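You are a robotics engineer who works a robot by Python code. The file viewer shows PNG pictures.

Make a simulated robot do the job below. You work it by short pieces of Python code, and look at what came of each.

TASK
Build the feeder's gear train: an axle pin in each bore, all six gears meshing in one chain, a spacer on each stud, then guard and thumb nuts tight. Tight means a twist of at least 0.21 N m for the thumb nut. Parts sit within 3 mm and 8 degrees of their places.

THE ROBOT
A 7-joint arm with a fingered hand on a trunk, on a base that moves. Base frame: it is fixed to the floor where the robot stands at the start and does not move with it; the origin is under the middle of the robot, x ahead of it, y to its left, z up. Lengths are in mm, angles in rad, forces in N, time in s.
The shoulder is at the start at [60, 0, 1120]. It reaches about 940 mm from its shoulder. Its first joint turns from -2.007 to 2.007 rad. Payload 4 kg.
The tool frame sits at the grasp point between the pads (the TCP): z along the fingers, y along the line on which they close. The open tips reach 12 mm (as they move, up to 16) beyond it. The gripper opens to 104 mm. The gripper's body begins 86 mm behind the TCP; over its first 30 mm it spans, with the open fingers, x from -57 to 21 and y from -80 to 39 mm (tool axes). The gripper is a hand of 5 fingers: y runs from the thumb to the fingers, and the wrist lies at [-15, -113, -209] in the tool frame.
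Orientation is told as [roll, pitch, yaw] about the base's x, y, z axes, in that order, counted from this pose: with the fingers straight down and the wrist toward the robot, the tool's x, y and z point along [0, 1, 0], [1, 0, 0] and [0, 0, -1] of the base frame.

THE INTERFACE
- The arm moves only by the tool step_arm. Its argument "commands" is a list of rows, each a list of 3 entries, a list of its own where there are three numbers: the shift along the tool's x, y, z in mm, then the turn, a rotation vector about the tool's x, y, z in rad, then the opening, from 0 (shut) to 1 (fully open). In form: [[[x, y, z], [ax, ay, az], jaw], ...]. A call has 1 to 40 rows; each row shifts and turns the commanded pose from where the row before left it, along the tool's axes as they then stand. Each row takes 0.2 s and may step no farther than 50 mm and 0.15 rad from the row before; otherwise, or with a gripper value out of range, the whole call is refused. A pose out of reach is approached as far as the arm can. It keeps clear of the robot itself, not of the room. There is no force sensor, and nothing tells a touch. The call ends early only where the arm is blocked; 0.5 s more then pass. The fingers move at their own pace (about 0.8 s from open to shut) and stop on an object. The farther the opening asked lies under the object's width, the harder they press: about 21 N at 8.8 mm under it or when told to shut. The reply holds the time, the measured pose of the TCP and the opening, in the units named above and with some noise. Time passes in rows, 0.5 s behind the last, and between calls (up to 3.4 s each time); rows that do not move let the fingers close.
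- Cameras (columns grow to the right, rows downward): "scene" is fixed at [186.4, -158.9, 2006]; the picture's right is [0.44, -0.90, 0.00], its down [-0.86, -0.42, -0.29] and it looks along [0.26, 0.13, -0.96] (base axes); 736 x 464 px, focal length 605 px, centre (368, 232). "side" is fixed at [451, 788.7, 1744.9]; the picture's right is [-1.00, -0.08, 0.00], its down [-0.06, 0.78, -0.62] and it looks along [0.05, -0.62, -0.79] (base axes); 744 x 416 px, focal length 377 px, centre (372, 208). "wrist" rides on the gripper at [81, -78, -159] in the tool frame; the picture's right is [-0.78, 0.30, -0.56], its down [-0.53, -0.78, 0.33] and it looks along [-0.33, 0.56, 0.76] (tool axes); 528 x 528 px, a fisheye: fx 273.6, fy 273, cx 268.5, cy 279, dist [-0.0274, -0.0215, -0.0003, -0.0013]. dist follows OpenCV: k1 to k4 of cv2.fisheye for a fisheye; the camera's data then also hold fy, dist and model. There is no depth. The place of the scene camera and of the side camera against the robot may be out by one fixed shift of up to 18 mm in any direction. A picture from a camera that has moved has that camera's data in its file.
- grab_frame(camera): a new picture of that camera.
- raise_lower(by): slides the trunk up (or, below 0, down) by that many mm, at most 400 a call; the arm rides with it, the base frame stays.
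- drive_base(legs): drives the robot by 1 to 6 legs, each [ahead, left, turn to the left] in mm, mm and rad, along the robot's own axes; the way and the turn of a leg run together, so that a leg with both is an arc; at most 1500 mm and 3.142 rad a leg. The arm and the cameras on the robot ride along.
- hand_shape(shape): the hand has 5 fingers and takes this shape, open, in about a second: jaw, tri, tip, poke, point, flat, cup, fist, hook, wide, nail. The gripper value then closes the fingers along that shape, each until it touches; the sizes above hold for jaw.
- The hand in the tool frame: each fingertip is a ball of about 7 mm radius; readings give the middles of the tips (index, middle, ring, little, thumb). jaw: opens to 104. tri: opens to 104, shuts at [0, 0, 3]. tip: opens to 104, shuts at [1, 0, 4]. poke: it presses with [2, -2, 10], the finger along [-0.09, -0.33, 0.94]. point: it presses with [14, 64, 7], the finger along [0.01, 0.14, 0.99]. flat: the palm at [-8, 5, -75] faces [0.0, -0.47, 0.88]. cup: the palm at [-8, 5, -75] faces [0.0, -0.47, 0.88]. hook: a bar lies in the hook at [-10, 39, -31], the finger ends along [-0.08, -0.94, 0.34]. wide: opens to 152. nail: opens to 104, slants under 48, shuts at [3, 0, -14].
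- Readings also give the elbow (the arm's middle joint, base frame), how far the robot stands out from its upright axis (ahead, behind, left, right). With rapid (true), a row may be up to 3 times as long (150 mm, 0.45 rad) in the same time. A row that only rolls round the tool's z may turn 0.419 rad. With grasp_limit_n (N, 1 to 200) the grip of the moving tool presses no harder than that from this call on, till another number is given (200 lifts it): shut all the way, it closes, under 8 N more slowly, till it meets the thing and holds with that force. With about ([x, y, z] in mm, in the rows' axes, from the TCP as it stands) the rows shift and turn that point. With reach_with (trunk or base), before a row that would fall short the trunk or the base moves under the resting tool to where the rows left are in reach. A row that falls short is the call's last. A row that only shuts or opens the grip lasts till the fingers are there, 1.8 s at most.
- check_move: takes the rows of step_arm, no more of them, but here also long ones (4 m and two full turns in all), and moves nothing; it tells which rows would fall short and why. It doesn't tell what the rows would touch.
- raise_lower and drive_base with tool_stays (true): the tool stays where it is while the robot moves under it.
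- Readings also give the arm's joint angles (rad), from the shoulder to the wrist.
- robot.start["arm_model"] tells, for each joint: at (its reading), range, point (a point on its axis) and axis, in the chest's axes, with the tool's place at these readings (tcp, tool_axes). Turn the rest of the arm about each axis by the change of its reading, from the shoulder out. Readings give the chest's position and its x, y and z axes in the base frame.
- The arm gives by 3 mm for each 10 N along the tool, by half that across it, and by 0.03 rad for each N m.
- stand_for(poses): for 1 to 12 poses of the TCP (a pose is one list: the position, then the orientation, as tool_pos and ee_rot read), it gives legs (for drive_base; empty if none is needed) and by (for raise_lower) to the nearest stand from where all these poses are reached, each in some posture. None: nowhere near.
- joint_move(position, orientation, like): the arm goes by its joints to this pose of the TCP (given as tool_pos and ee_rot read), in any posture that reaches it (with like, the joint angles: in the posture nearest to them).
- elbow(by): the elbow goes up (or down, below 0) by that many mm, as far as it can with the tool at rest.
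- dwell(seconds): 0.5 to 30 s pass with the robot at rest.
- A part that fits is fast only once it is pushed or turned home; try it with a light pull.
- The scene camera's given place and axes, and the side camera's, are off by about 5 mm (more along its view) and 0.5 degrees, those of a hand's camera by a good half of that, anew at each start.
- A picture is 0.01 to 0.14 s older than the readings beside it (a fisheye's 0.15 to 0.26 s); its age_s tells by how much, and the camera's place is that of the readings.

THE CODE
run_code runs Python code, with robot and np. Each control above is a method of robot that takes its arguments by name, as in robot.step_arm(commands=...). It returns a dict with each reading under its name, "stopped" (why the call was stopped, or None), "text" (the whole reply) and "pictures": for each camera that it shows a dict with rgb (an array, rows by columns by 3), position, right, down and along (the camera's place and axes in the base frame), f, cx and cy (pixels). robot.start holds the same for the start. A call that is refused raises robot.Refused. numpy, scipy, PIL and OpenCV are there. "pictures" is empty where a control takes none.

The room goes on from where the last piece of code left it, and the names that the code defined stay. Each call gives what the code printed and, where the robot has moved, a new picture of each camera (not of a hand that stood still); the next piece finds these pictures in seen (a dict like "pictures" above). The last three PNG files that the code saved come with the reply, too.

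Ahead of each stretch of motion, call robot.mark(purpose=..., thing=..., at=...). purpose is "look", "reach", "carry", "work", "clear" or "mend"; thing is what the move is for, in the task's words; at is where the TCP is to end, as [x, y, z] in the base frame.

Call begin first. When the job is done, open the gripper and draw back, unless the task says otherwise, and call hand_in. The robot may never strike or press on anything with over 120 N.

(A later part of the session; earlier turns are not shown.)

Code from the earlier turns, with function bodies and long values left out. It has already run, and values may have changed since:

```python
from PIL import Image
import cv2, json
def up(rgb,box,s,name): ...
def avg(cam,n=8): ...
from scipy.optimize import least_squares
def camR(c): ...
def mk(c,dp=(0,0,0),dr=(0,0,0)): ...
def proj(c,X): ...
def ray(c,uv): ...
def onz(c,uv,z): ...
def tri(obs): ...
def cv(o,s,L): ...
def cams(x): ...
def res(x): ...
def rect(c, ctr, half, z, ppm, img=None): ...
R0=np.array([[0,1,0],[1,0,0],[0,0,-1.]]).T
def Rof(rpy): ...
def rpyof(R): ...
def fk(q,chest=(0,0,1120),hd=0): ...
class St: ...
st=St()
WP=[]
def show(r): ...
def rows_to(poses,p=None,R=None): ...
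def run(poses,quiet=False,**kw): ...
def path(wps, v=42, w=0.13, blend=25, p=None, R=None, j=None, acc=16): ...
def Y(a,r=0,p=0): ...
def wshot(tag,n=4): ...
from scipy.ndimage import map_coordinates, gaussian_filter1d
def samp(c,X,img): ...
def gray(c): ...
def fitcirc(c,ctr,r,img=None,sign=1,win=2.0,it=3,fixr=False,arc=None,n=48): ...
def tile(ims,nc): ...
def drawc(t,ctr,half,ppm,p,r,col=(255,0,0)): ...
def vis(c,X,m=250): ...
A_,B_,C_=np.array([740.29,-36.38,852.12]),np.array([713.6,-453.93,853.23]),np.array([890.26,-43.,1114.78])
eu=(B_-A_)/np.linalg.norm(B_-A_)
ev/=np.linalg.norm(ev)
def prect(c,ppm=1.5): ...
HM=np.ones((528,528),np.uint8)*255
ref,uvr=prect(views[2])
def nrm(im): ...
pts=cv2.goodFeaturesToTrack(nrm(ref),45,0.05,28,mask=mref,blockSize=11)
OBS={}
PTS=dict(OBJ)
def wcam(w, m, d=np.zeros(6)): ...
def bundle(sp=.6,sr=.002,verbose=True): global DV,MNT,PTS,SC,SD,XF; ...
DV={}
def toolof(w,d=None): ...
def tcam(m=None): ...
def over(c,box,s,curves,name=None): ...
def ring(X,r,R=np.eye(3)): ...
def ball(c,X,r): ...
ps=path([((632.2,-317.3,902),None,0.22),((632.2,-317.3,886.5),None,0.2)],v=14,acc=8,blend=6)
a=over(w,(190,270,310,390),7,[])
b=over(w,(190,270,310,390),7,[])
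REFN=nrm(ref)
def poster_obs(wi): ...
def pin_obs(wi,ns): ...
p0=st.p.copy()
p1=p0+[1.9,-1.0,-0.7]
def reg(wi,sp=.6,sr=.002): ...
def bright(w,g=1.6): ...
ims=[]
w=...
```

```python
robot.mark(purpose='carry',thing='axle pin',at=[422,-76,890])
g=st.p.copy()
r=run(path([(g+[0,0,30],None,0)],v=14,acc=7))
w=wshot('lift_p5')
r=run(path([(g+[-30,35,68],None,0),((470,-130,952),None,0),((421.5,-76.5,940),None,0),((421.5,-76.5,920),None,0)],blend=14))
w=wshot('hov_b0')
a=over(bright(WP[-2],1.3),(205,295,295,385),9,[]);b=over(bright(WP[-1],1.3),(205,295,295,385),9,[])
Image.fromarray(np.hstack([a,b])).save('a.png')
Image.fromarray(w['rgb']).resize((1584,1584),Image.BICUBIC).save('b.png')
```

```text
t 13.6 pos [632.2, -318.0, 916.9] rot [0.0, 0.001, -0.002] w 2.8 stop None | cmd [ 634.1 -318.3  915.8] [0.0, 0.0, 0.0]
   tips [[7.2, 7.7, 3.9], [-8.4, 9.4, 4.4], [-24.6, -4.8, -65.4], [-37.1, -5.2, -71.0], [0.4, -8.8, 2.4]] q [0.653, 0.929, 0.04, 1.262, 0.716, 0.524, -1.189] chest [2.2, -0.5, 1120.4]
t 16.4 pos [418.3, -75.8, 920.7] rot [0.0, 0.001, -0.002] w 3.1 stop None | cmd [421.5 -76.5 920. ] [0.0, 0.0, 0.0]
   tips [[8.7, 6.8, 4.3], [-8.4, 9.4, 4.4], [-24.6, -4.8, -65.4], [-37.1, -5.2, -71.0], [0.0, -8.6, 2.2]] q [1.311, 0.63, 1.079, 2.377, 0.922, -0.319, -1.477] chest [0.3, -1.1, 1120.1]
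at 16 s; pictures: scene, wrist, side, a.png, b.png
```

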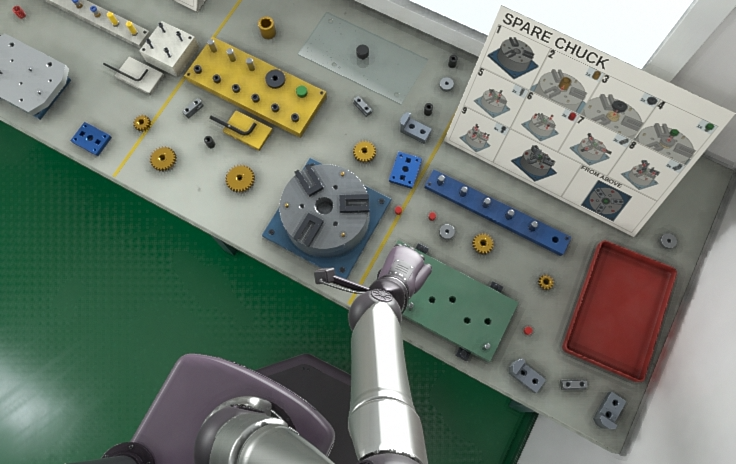

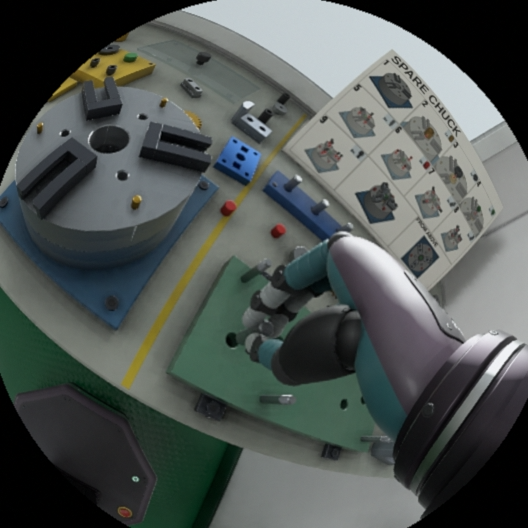

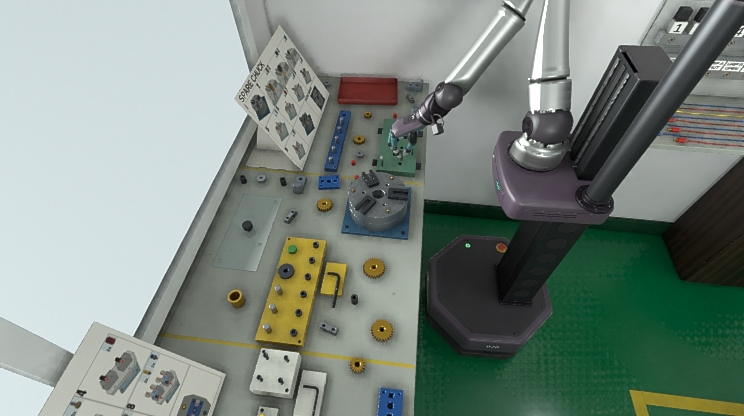

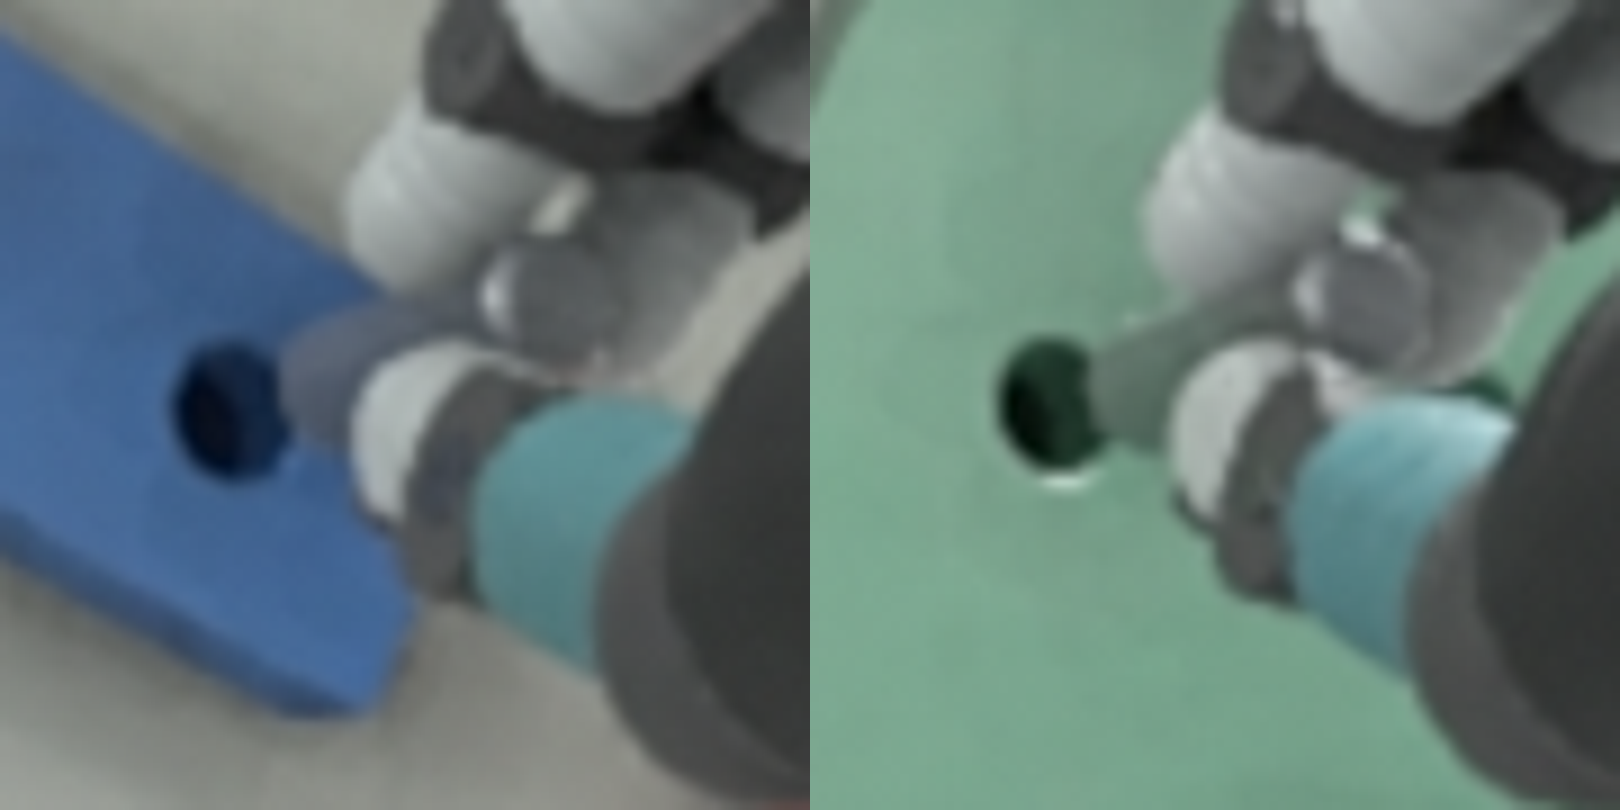

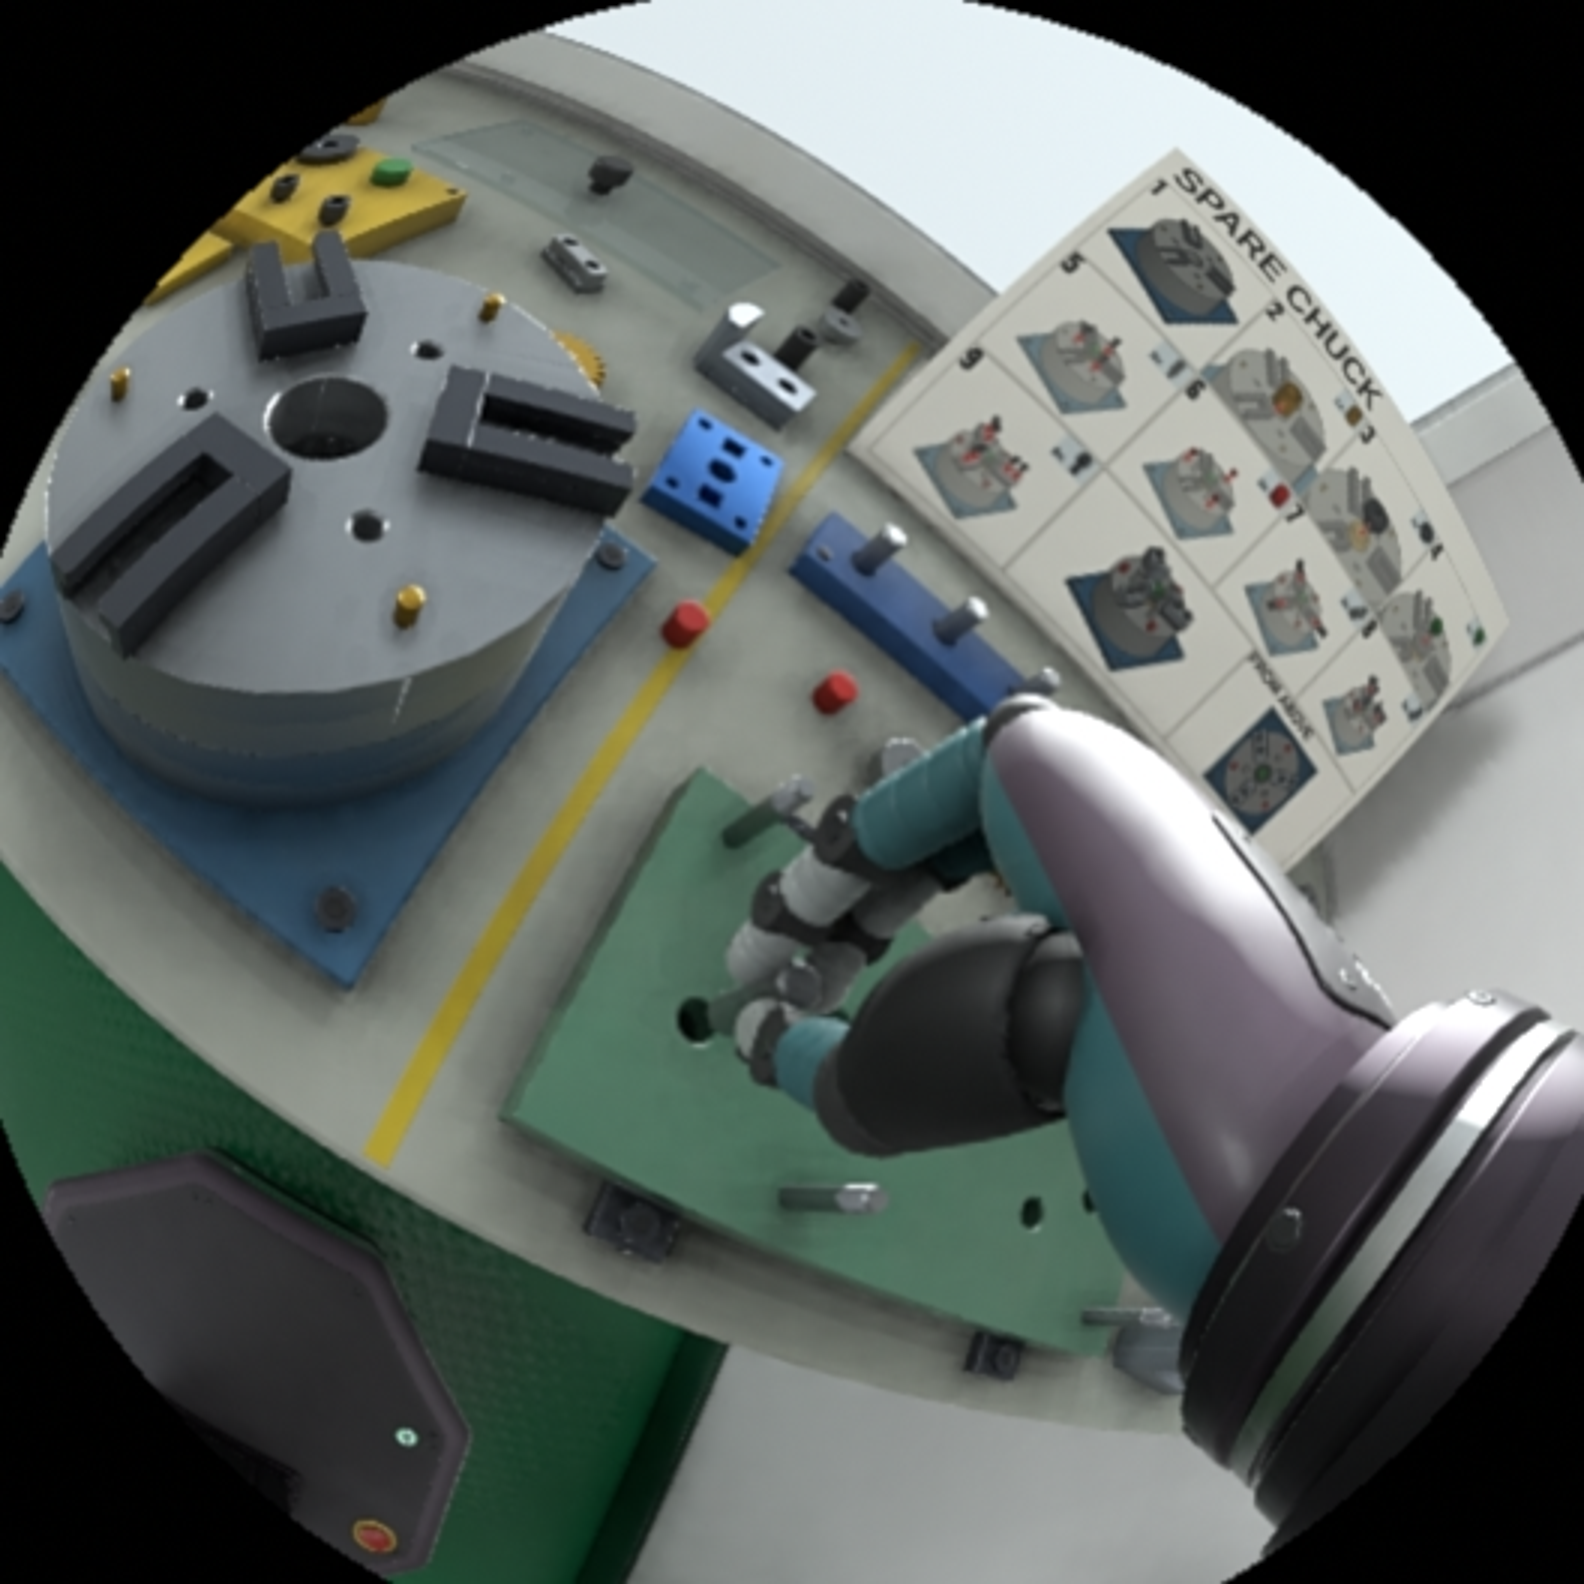

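```python
def bore_obs(wi,ns,arc=None):
    c=wcam(WP[wi],MNT,DV.get(wi,np.zeros(6)))
    for n in ns:
        p,rr,e=fitcirc(c,PTS[n],6.2,img=c['f32'][...,1],sign=1,win=2 ,fixr=arc is not None,arc=arc); OBS[wi,n]=(proj(c,p),.15 if arc is None else .2); print(n,p-PTS[n],round(rr,2),round(e,2))
poster_obs(8); pin_obs(8,['p0','p1','p2','p3','p4']); c8=reg(8)
print(poster_obs(9)); pin_obs(9,['p0','p1']); bore_obs(9,['b4']); bore_obs(9,['b0'],arc=(-0.1,4.4)); c9=reg(9)
bundle()
c8=wcam(WP[8],MNT,DV[8]);c9=wcam(WP[9],MNT,DV[9])
def cyl(c,top,bot,r):
    top=np.array(top);bot=np.array(bot);a=(top-bot)/np.linalg.norm(top-bot);d=top-c['position'];s=np.cross(a,d);s/=np.linalg.norm(s)
    t=np.linspace(0,1,16)[:,None]; R=np.array([s,np.cross(a,s),a]).T
    return np.vstack([proj(c,ring(top,r,R)),proj(c,ring(bot,r,R)),proj(c,bot+(top-bot)*t+r*s),proj(c,bot+(top-bot)*t-r*s)])
p7,R7=toolof(WP[7],DV[7]); pt=R7.T@(PTS['p5']+[.3,-.3,0]-p7); print('pin top in tool',pt)
tc=tcam()
cur=[(cyl(tc,pt+[0,0,.7],pt+[0,0,33],6),(255,0,0))]
X=PTS['p5']
a=over(bright(WP[8],1.6),(215,305,285,365),12,cur+[(proj(c8,ring(X-[0,0,21.5],7)),(255,255,0)),(proj(c8,ring(X-[0,0,34],7)),(0,255,0))])
b=over(bright(WP[9],1.2),(215,305,285,365),12,cur+[(proj(c9,ring(PTS['b0'],6.2)),(255,255,0)),(proj(c9,ring(PTS['b0']-[0,0,15],6.2)),(0,255,0))])
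Image.fromarray(np.hstack([a,b])).save('a.png')
for i in range(6): print(PTS['b%d'%i],PTS['p%d'%i])
```

```text
8 lift_p5 n 39 tool [ 632.9  -318.41  915.08] [-0.91  2.81 -0.64] -cmd [-1.2  -0.11 -0.72] d [ 0.    0.78 -1.57] [0.05 0.9  0.27] rms 0.08
45
b4 [-1.73  2.42  0.  ] 5.89 0.21
b0 [-1.63  2.1   0.  ] 6.2 0.14
9 hov_b0 n 49 tool [420.07 -76.43 920.35] [-0.71  0.5   0.78] -cmd [-1.43  0.07  0.35] d [ 0.89 -1.38  0.34] [-1.24 -1.95  0.39] rms 0.17
cost 66.13757700295632 1250 fixed [-8.2   7.44 -3.01  0.61  0.47 -2.2   0.01  0.    0.   -2.16  0.9   1.56 -0.    0.   -0.  ] mount [ 0.46 -0.15  0.18] [-0.74 -0.91  2.29] [0.64 0.5 ]
0 start [-1.23  0.29  0.29] [-0.56  0.22  0.03] rms 0.13
1 way1 [ 0.31 -0.34  0.08] [ 0.57 -1.16 -0.81] rms 0.11
2 way2 [ 0.26 -0.13 -0.53] [ 0.66 -0.07 -0.23] rms 0.07
3 hov_p5 [-0.54 -0.18  0.74] [ 0.89 -0.19 -0.4 ] rms 0.11
4 pre_p5 [-0.12 -0.09 -0.2 ] [0.13 0.47 0.23] rms 0.04
5 grip_p5 [-0.28  0.24 -0.14] [0.42 0.78 0.73] rms 0.06
6 pre2_p5 [0.13 0.21 0.44] [-0.5   0.28 -0.04] rms 0.05
7 grip2_p5 [ 0.97 -0.01  0.24] [-0.53  0.81 -0.08] rms 0.08
8 lift_p5 [-0.14  0.7  -1.65] [0.36 0.98 0.36] rms 0.07
9 hov_b0 [ 0.52 -0.75  0.16] [-1.01 -2.34 -0.24] rms 0.11
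pin top in tool [ 1.53 -1.61 -3.98]
[418.72 -74.08 871.86] [641.4  -66.57 889.03]
[ 439.28 -116.72  871.86] [ 639.33 -116.12  889.02]
[ 416.03 -150.36  871.86] [ 637.18 -166.09  889.02]
[ 433.49 -184.26  871.86] [ 635.05 -216.13  889.03]
[ 409.53 -224.77  871.87] [ 632.91 -266.01  889.03]
[ 424.71 -259.86  871.87] [ 630.86 -316.16  889.02]
at 16 s; pictures: a.png
```

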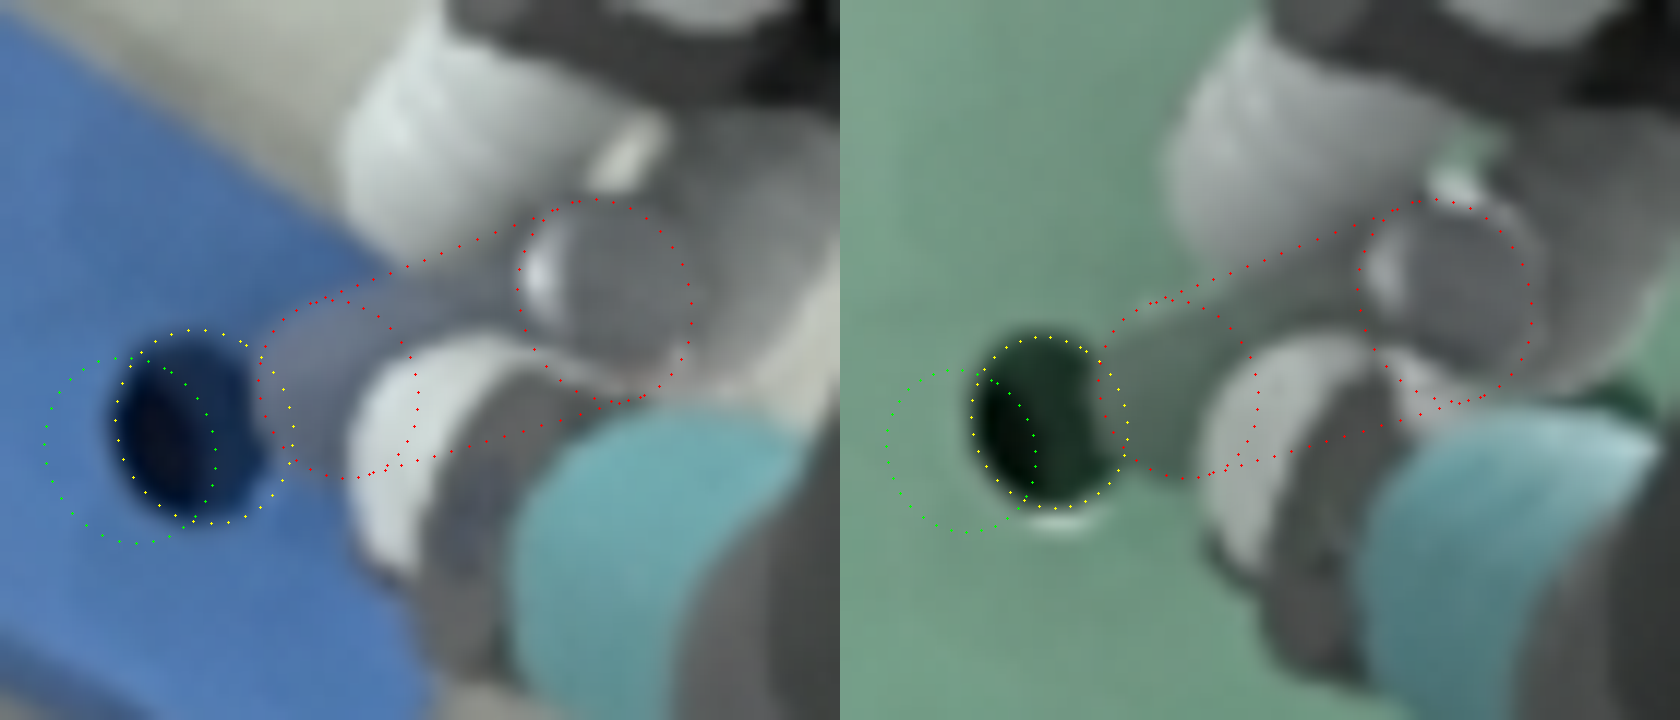

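```python
p9,R9=toolof(WP[9],DV[9]); pb=np.array([1.4,-1.6,30.]); e=PTS['b0']-(p9+R9@pb); print(e)
t=st.p+[e[0],e[1],0]
r=run(path([(t-[0,0,10],None,0),(t-[0,0,24],None,0)],v=7,acc=5,blend=3))
w=wshot('in_b0',3)
def plate_reg(wi,full=(),part={}):
    poster_obs(wi); return reg(wi)
c=plate_reg(10)
cur=[(cyl(tc,pt+[0,0,.7],pt+[0,0,33],6),(255,0,0)),(proj(c,ring(PTS['b0'],6.2)),(255,255,0))]
over(bright(w,1.2),(215,305,285,365),12,cur,'a.png')
```

```text
[  0.61   0.34 -18.33]
t 18.0 pos [419.6, -75.6, 896.4] rot [0.0, 0.001, -0.002] w 2.6 stop None | cmd [422.11 -76.16 896.  ] [0.0, 0.0, 0.0]
   tips [[8.7, 6.8, 4.3], [-8.4, 9.4, 4.4], [-24.6, -4.8, -65.4], [-37.1, -5.2, -71.0], [-0.1, -7.6, 2.9]] q [1.285, 0.764, 1.049, 2.374, 0.81, -0.424, -1.447] chest [0.4, -1.3, 1120.1]
10 in_b0 n 45 tool [420.57 -75.02 896.61] [-0.39  1.73  0.18] -cmd [-1.54  1.14  0.61] d [ 1.03 -0.57 -0.09] [ 0.78 -0.1   1.31] rms 0.06
at 18 s; pictures: scene, wrist, side, a.png
```

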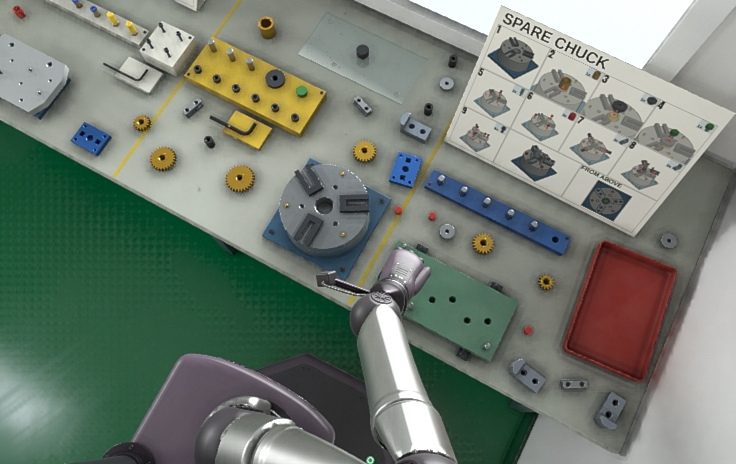

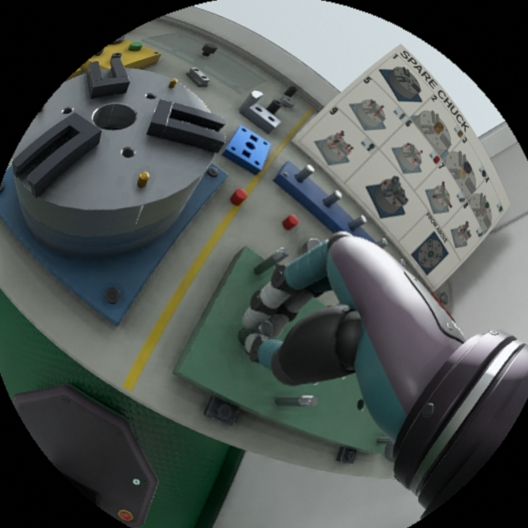

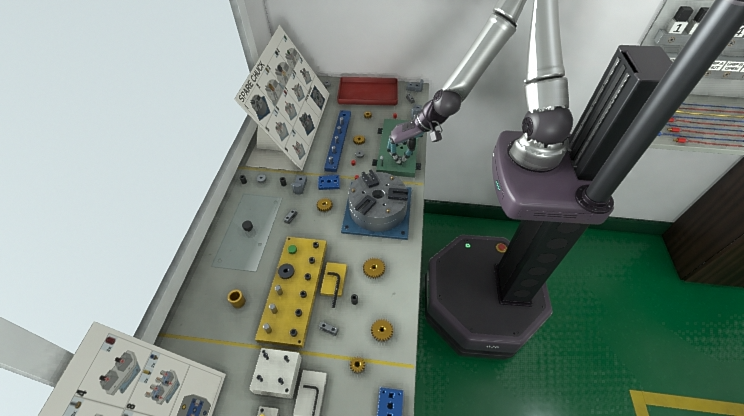

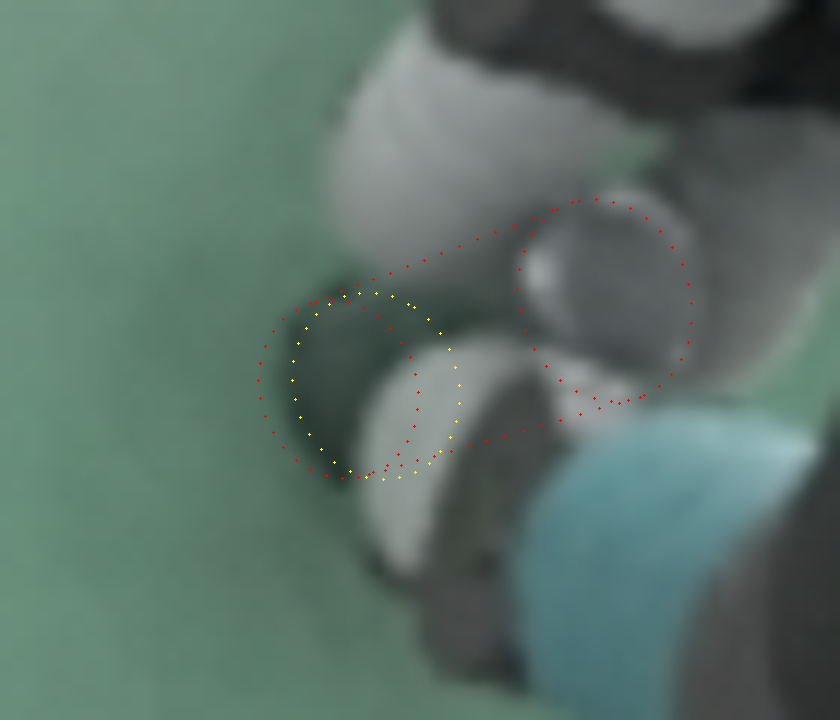

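```python
robot.mark(purpose='work',thing='axle pin',at=[422,-76,884])
t=st.p.copy()
r=run(path([(t-[0,0,12],None,0)],v=4,acc=4),grasp_limit_n=20)
w=wshot('press_b0',3)
c=plate_reg(len(WP)-1)
cur=[(cyl(tc,pt+[0,0,.7],pt+[0,0,33],6),(255,0,0)),(proj(c,ring(PTS['b0'],6.2)),(255,255,0))]
over(bright(w,1.2),(215,305,285,365),12,cur,'a.png')
```

```text
t 19.2 pos [418.0, -75.9, 889.4] rot [-0.004, -0.002, -0.001] w 2.4 stop None | cmd [422.11 -76.16 884.  ] [0.0, 0.0, 0.0]
   tips [[7.9, -0.4, 1.3], [-9.9, 10.5, 3.8], [-24.6, -4.8, -65.4], [-37.1, -5.2, -71.0], [-0.5, -4.9, 2.3]] q [1.283, 0.81, 1.038, 2.377, 0.764, -0.461, -1.435] chest [-0.7, 0.0, 1119.1]
11 press_b0 n 45 tool [419.38 -77.15 889.97] [-4.59 -4.34 -1.  ] -cmd [-2.73 -0.99  5.97] d [ 0.57 -0.14  0.75] [ 0.5  -2.97  0.47] rms 0.06
at 19 s; pictures: scene, wrist, side, a.png
```

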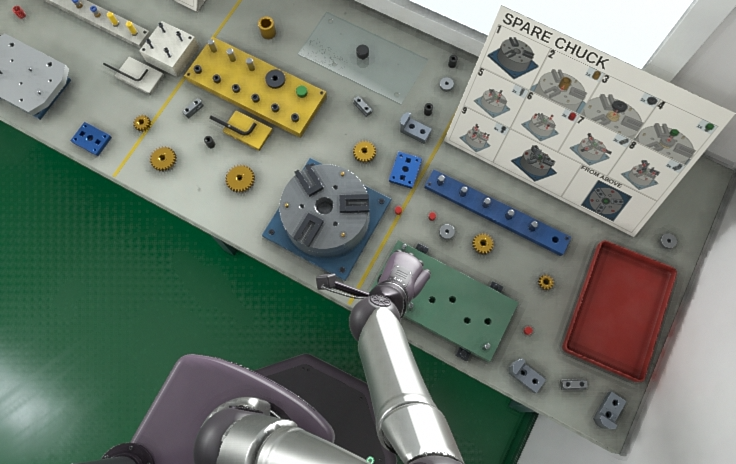

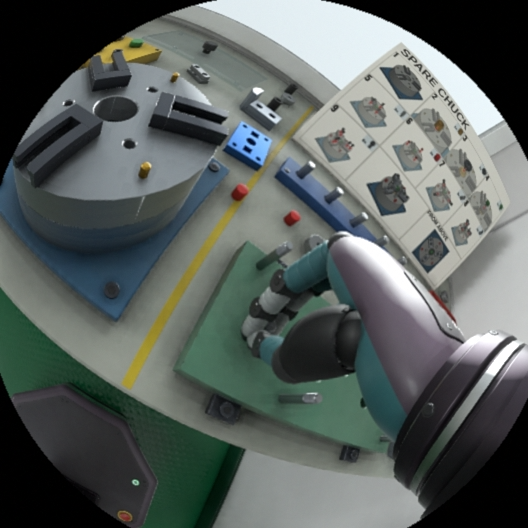

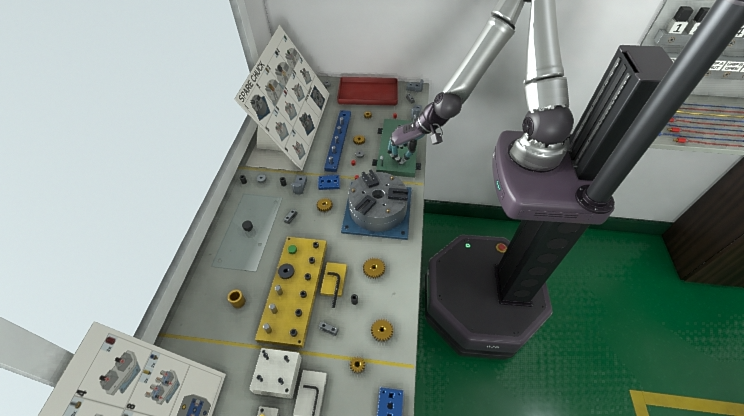

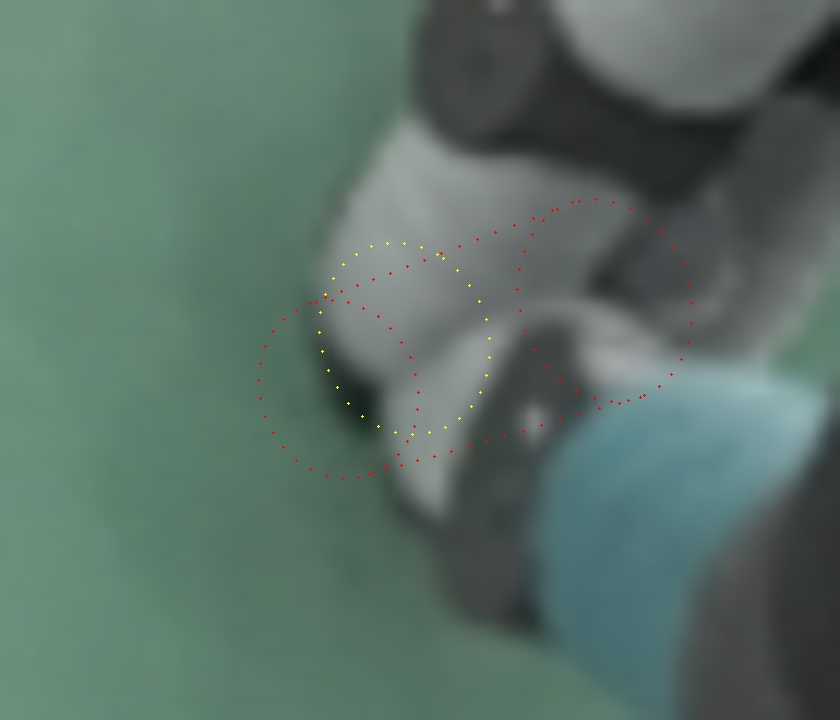

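```python
robot.mark(purpose='clear',thing='axle pin',at=[422,-76,915])
t=st.p.copy()
r=run([(t+[0,0,5.5],st.R,0.0),(t+[0,0,5.5],st.R,0.17),(t+[0,0,6],st.R,0.17),(t+[0,0,16],st.R,0.17),(t+[0,0,28],st.R,0.17)],grasp_limit_n=10)
w=wshot('after_b0',6)
c=plate_reg(len(WP)-1)
B=PTS['b0']
cur=[(cyl(c,B+[0,0,20],B,6),(255,0,0))]
a=over(bright(w,1.2),(215,305,285,365),12,cur); b=over(bright(w,1.2),(215,305,285,365),12,[])
Image.fromarray(np.hstack([a,b])).save('a.png')
```

```text
t 21.2 pos [420.4, -75.0, 912.7] rot [0.001, 0.002, 0.0] w 16.5 stop None | cmd [422.11 -76.16 912.  ] [0.0, 0.0, 0.0]
   tips [[8.9, 15.9, 4.0], [-9.1, 16.6, 4.0], [-25.7, -6.8, -55.9], [-37.7, -8.3, -63.0], [0.2, -17.2, 3.7]] q [1.3, 0.682, 1.068, 2.377, 0.88, -0.361, -1.466] chest [0.6, -0.1, 1119.7]
12 after_b0 n 45 tool [419.94 -74.75 911.63] [-0.01  3.67  1.05] -cmd [-2.17  1.41 -0.37] d [ 0.64 -0.23 -0.59] [0.83 0.29 1.31] rms 0.08
at 21 s; pictures: scene, wrist, side, a.png
```

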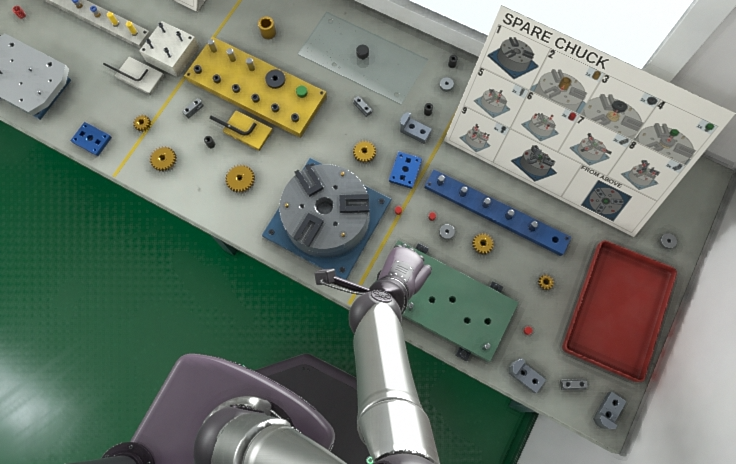

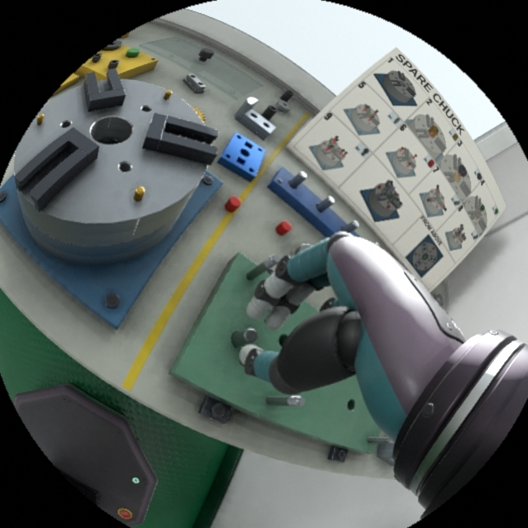

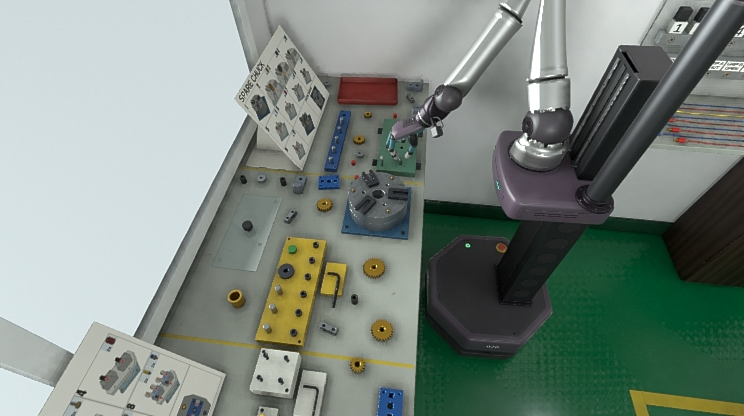

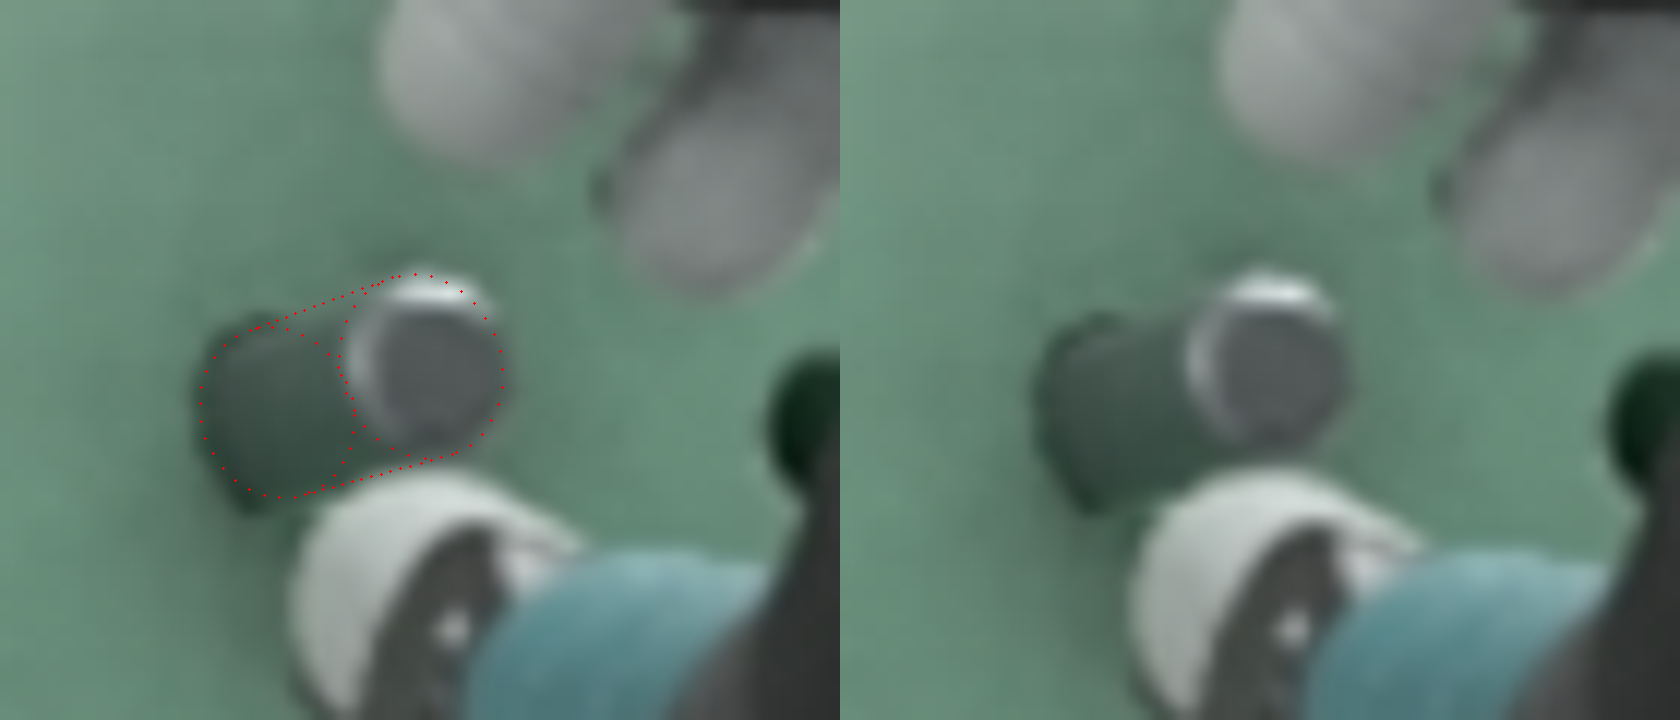

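```python
PIN_T=np.array([1.6,-1.7,-4.0])   # pin top in the camera-consistent tool frame
def last(): return len(WP)-1
def pick_pin(k,left):
    X=PTS['p%d'%k]; g=X-R0@PIN_T+[1.5,-.4,.5]
    robot.mark(purpose='reach',thing='axle pin',at=[float(x) for x in g])
    p=st.p.copy(); d=g-p; d[2]=0; d/=np.linalg.norm(d)
    wps=[((p[0],p[1],925),None,.18)] if p[2]<915 else []
    wps+=[(np.r_[p[:2]+d[:2]*25,938],None,.2),(np.r_[g[:2]-d[:2]*25,930],None,.2),(g+[0,0,24],None,.18),(g,None,.17)]
    run(path(wps,blend=10,acc=11),quiet=True)
    w=wshot('pre_p%d'%k,3); wi=last(); poster_obs(wi); pin_obs(wi,['p%d'%i for i in left]); c=reg(wi)
    p_,R_=toolof(w,DV[wi]); e=X-(p_+R_@PIN_T); print('err',e)
    a=over(bright(w,1.3),(225,300,295,360),8,[(proj(c,ring(X-[0,0,.7],6)),(0,255,0))])
    t=st.p+np.r_[e[:2],0] if np.linalg.norm(e[:2])>.4 else st.p
    run([(t,st.R,.1),(t,st.R,0)],grasp_limit_n=10)
    return a
def carry_pin(b,z=913):
    B=PTS['b%d'%b]; g=st.p.copy(); t=np.r_[B[:2]-(R0@PIN_T)[:2]+[1.7,-.6],z]
    robot.mark(purpose='carry',thing='axle pin',at=[float(t[0]),float(t[1]),889.])
    d=t-g;d[2]=0;d/=np.linalg.norm(d)
    ps=path([(g+[0,0,14],None,0)],v=7,acc=7)
    ps+=path([(g+[0,0,34],None,0),(np.r_[g[:2]+d[:2]*40,950],None,0),(np.r_[t[:2]-d[:2]*25,950],None,0),(np.r_[t[:2],932],None,0),(t,None,0)],blend=10,p=g+[0,0,14],acc=12)
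    run(ps)
    w=wshot('hov_b%d'%b,4); wi=last(); poster_obs(wi); c=reg(wi)
    cur=[(cyl(tcam(),PIN_T+[0,0,.7],PIN_T+[0,0,33],6),(255,0,0)),(proj(c,ring(B,6.2)),(255,255,0))]
    p_,R_=toolof(w,DV[wi]); print('err by poster',B-(p_+R_@(PIN_T+[0,0,34])))
    return over(bright(w,1.2),(215,305,285,365),12,cur)
a=pick_pin(4,[0,1,2,3]); Image.fromarray(a).save('a.png')
b=carry_pin(1,918); Image.fromarray(b).save('b.png')
```

```text
13 pre_p4 n 37 tool [ 634.62 -267.62  886.75] [-0.42  3.13  1.16] -cmd [-1.49  0.4   1.22] d [-0.08  0.06  0.36] [ 0.22 -0.38  0.9 ] rms 0.04
err [-0.02  0.   -1.73]
t 25.4 pos [634.2, -267.7, 886.7] rot [0.001, 0.002, 0.0] w 11.8 stop None | cmd [ 636.11 -268.01  885.53] [0.0, 0.0, 0.0]
   tips [[8.2, 9.3, 2.4], [-9.0, 10.0, 2.3], [-25.1, -7.3, -60.5], [-34.7, -7.5, -67.2], [0.5, -7.2, 0.8]] q [0.562, 0.922, 0.017, 1.384, 0.878, 0.407, -1.302] chest [1.6, -0.5, 1120.1]
t 28.7 pos [440.3, -119.0, 919.6] rot [0.001, 0.002, 0.0] w 9.0 stop None | cmd [ 442.68 -118.92  918.  ] [0.0, 0.0, 0.0]
   tips [[9.3, 8.6, 3.0], [-9.0, 10.5, 2.8], [-25.3, -3.9, -66.6], [-36.5, -4.9, -70.7], [0.4, -8.2, 1.9]] q [0.672, 0.419, 0.229, 2.262, 2.08, 0.225, -2.524] chest [0.2, -0.9, 1120.1]
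14 hov_b1 n 44 tool [ 441.58 -118.5   919.62] [-0.11  2.41  1.57] -cmd [-1.1   0.42  1.62] d [ 0.24  0.1  -0.7 ] [0.84 1.93 2.47] rms 0.06
err by poster [ -0.52   0.19 -17.76]
at 29 s; pictures: scene, wrist, side, a.png, b.png
```

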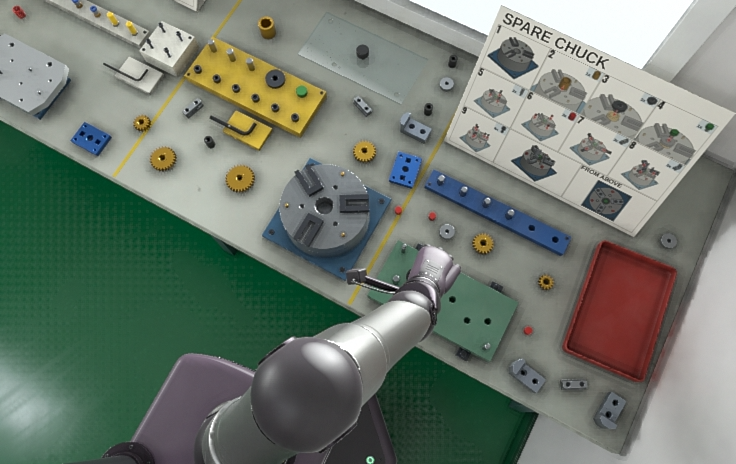

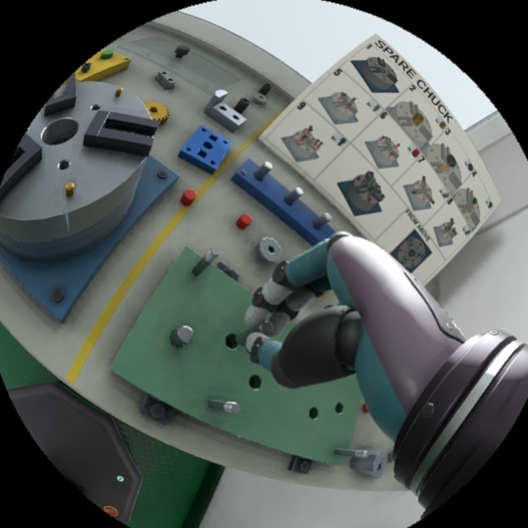

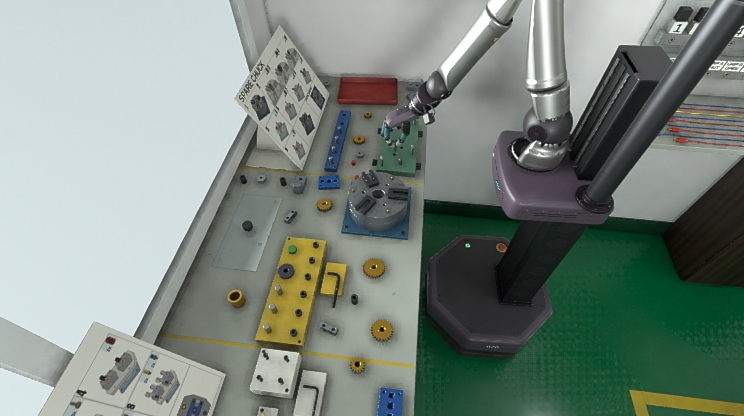

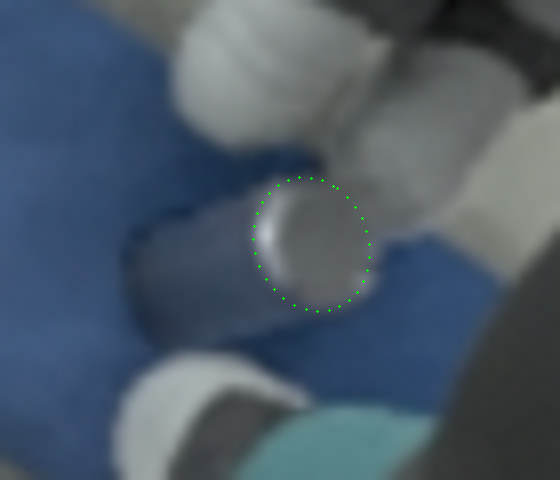

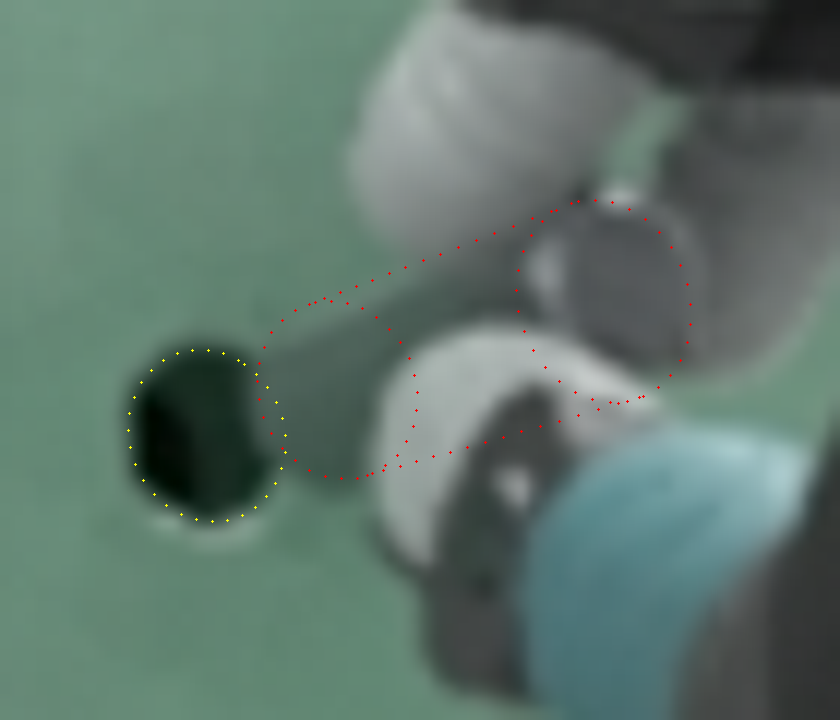

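```python
from scipy.optimize import minimize
def edge_score(img,uv,nr,h=.7):
    a=uv-.5+nr*h;b=uv-.5-nr*h
    d=np.stack([map_coordinates(img[k],[a[:,1],a[:,0]],order=3,prefilter=False)-map_coordinates(img[k],[b[:,1],b[:,0]],order=3,prefilter=False) for k in range(3)],-1)
    return np.sqrt(np.linalg.norm(d,axis=1)+1)
from scipy.ndimage import spline_filter
def prep(w): return [spline_filter(w['f32'][...,k].astype(float),3) for k in range(3)]
def contour(c,top,bot,r,parts):
    a=(top-bot)/np.linalg.norm(top-bot);d=bot-c['position'];s=np.cross(a,d);s/=np.linalg.norm(s);f=np.cross(s,a)  # f: away from camera
    U=[];N=[]
    def add(X,n3):
        u=proj(c,X);v=proj(c,X+n3*.1)-u;U.append(u);N.append(v/np.linalg.norm(v,axis=1)[:,None])
    for kind,lo,hi,n in parts:
        t=np.linspace(lo,hi,n)[:,None]
        if kind=='s+': add(bot+(top-bot)*t+r*s,s[None])
        elif kind=='s-': add(bot+(top-bot)*t-r*s,-s[None])
        else:
            n3=np.cos(np.radians(t))*s-np.sin(np.radians(t))*f   # 0: s+, 90: toward camera, 180: s-
            add((bot if kind=='b' else top)+r*n3,n3)
    return np.vstack(U),np.vstack(N)
def fit_pin(w,zt=-4.):
    img=prep(w);tc=tcam()
    def tb(x): return np.array([x[0],x[1],zt+.8]),np.array([x[2],x[3],zt+33])
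    t0,b0=tb([1.6,-1.7,1.6,-1.7]); sg='s+' if proj(tc,b0)[1]>contour(tc,t0,b0,6,[('s+',0,0,1)])[0][0,1] else 's-'
    parts=[(sg,0.02,.5,10),('b',0,180,18),('t',-180,180,30)]
    f=lambda x:-edge_score(img,*contour(tc,*tb(x),6,parts)).sum()+.5*np.sum((x-[1.6,-1.7,1.6,-1.7])**2)
    best=min((minimize(f,np.array([1.4+a,-1.3+b,1.5+a,-1.7+d]),method='Nelder-Mead',options=dict(xatol=.02,fatol=.02,initial_simplex=np.array([1.4+a,-1.3+b,1.5+a,-1.7+d])+np.vstack([np.zeros(4),np.eye(4)*.5]))) for a in (-.5,.5) for b in (0,) for d in (-1,0,1)),key=lambda s:s.fun)
    return tb(best.x)+(contour(tc,*tb(best.x),6,parts)[0],)
ims=[]
for wi in (9,14):
    t_,b_,uv=fit_pin(WP[wi]); print(t_,b_); ims.append(over(bright(WP[wi],1.2),(215,305,285,365),12,[(uv,(255,0,0))]))
Image.fromarray(np.hstack(ims)).save('a.png')
bore_obs(14,['b2','b4','b5']); bore_obs(14,['b1'],arc=(-0.1,4.4)); c=reg(14)
```

```text
[ 1.25 -1.72 -3.2 ] [ 1.44 -2.91 29.  ]
[ 1.03 -1.55 -3.2 ] [ 1.26 -3.52 29.  ]
b2 [-0.3  -0.05  0.  ] 6.15 0.09
b4 [-0.1  -0.29  0.  ] 6.02 0.06
b5 [ 0.18 -0.64  0.  ] 5.85 0.18
b1 [0.01 0.12 0.  ] 6.2 0.17
14 hov_b1 n 48 tool [ 441.72 -118.61  919.23] [-0.13  1.42  1.74] -cmd [-0.96  0.31  1.23] d [ 0.21 -0.03 -1.17] [0.83 0.94 2.64] rms 0.07
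at 29 s; pictures: a.png
```

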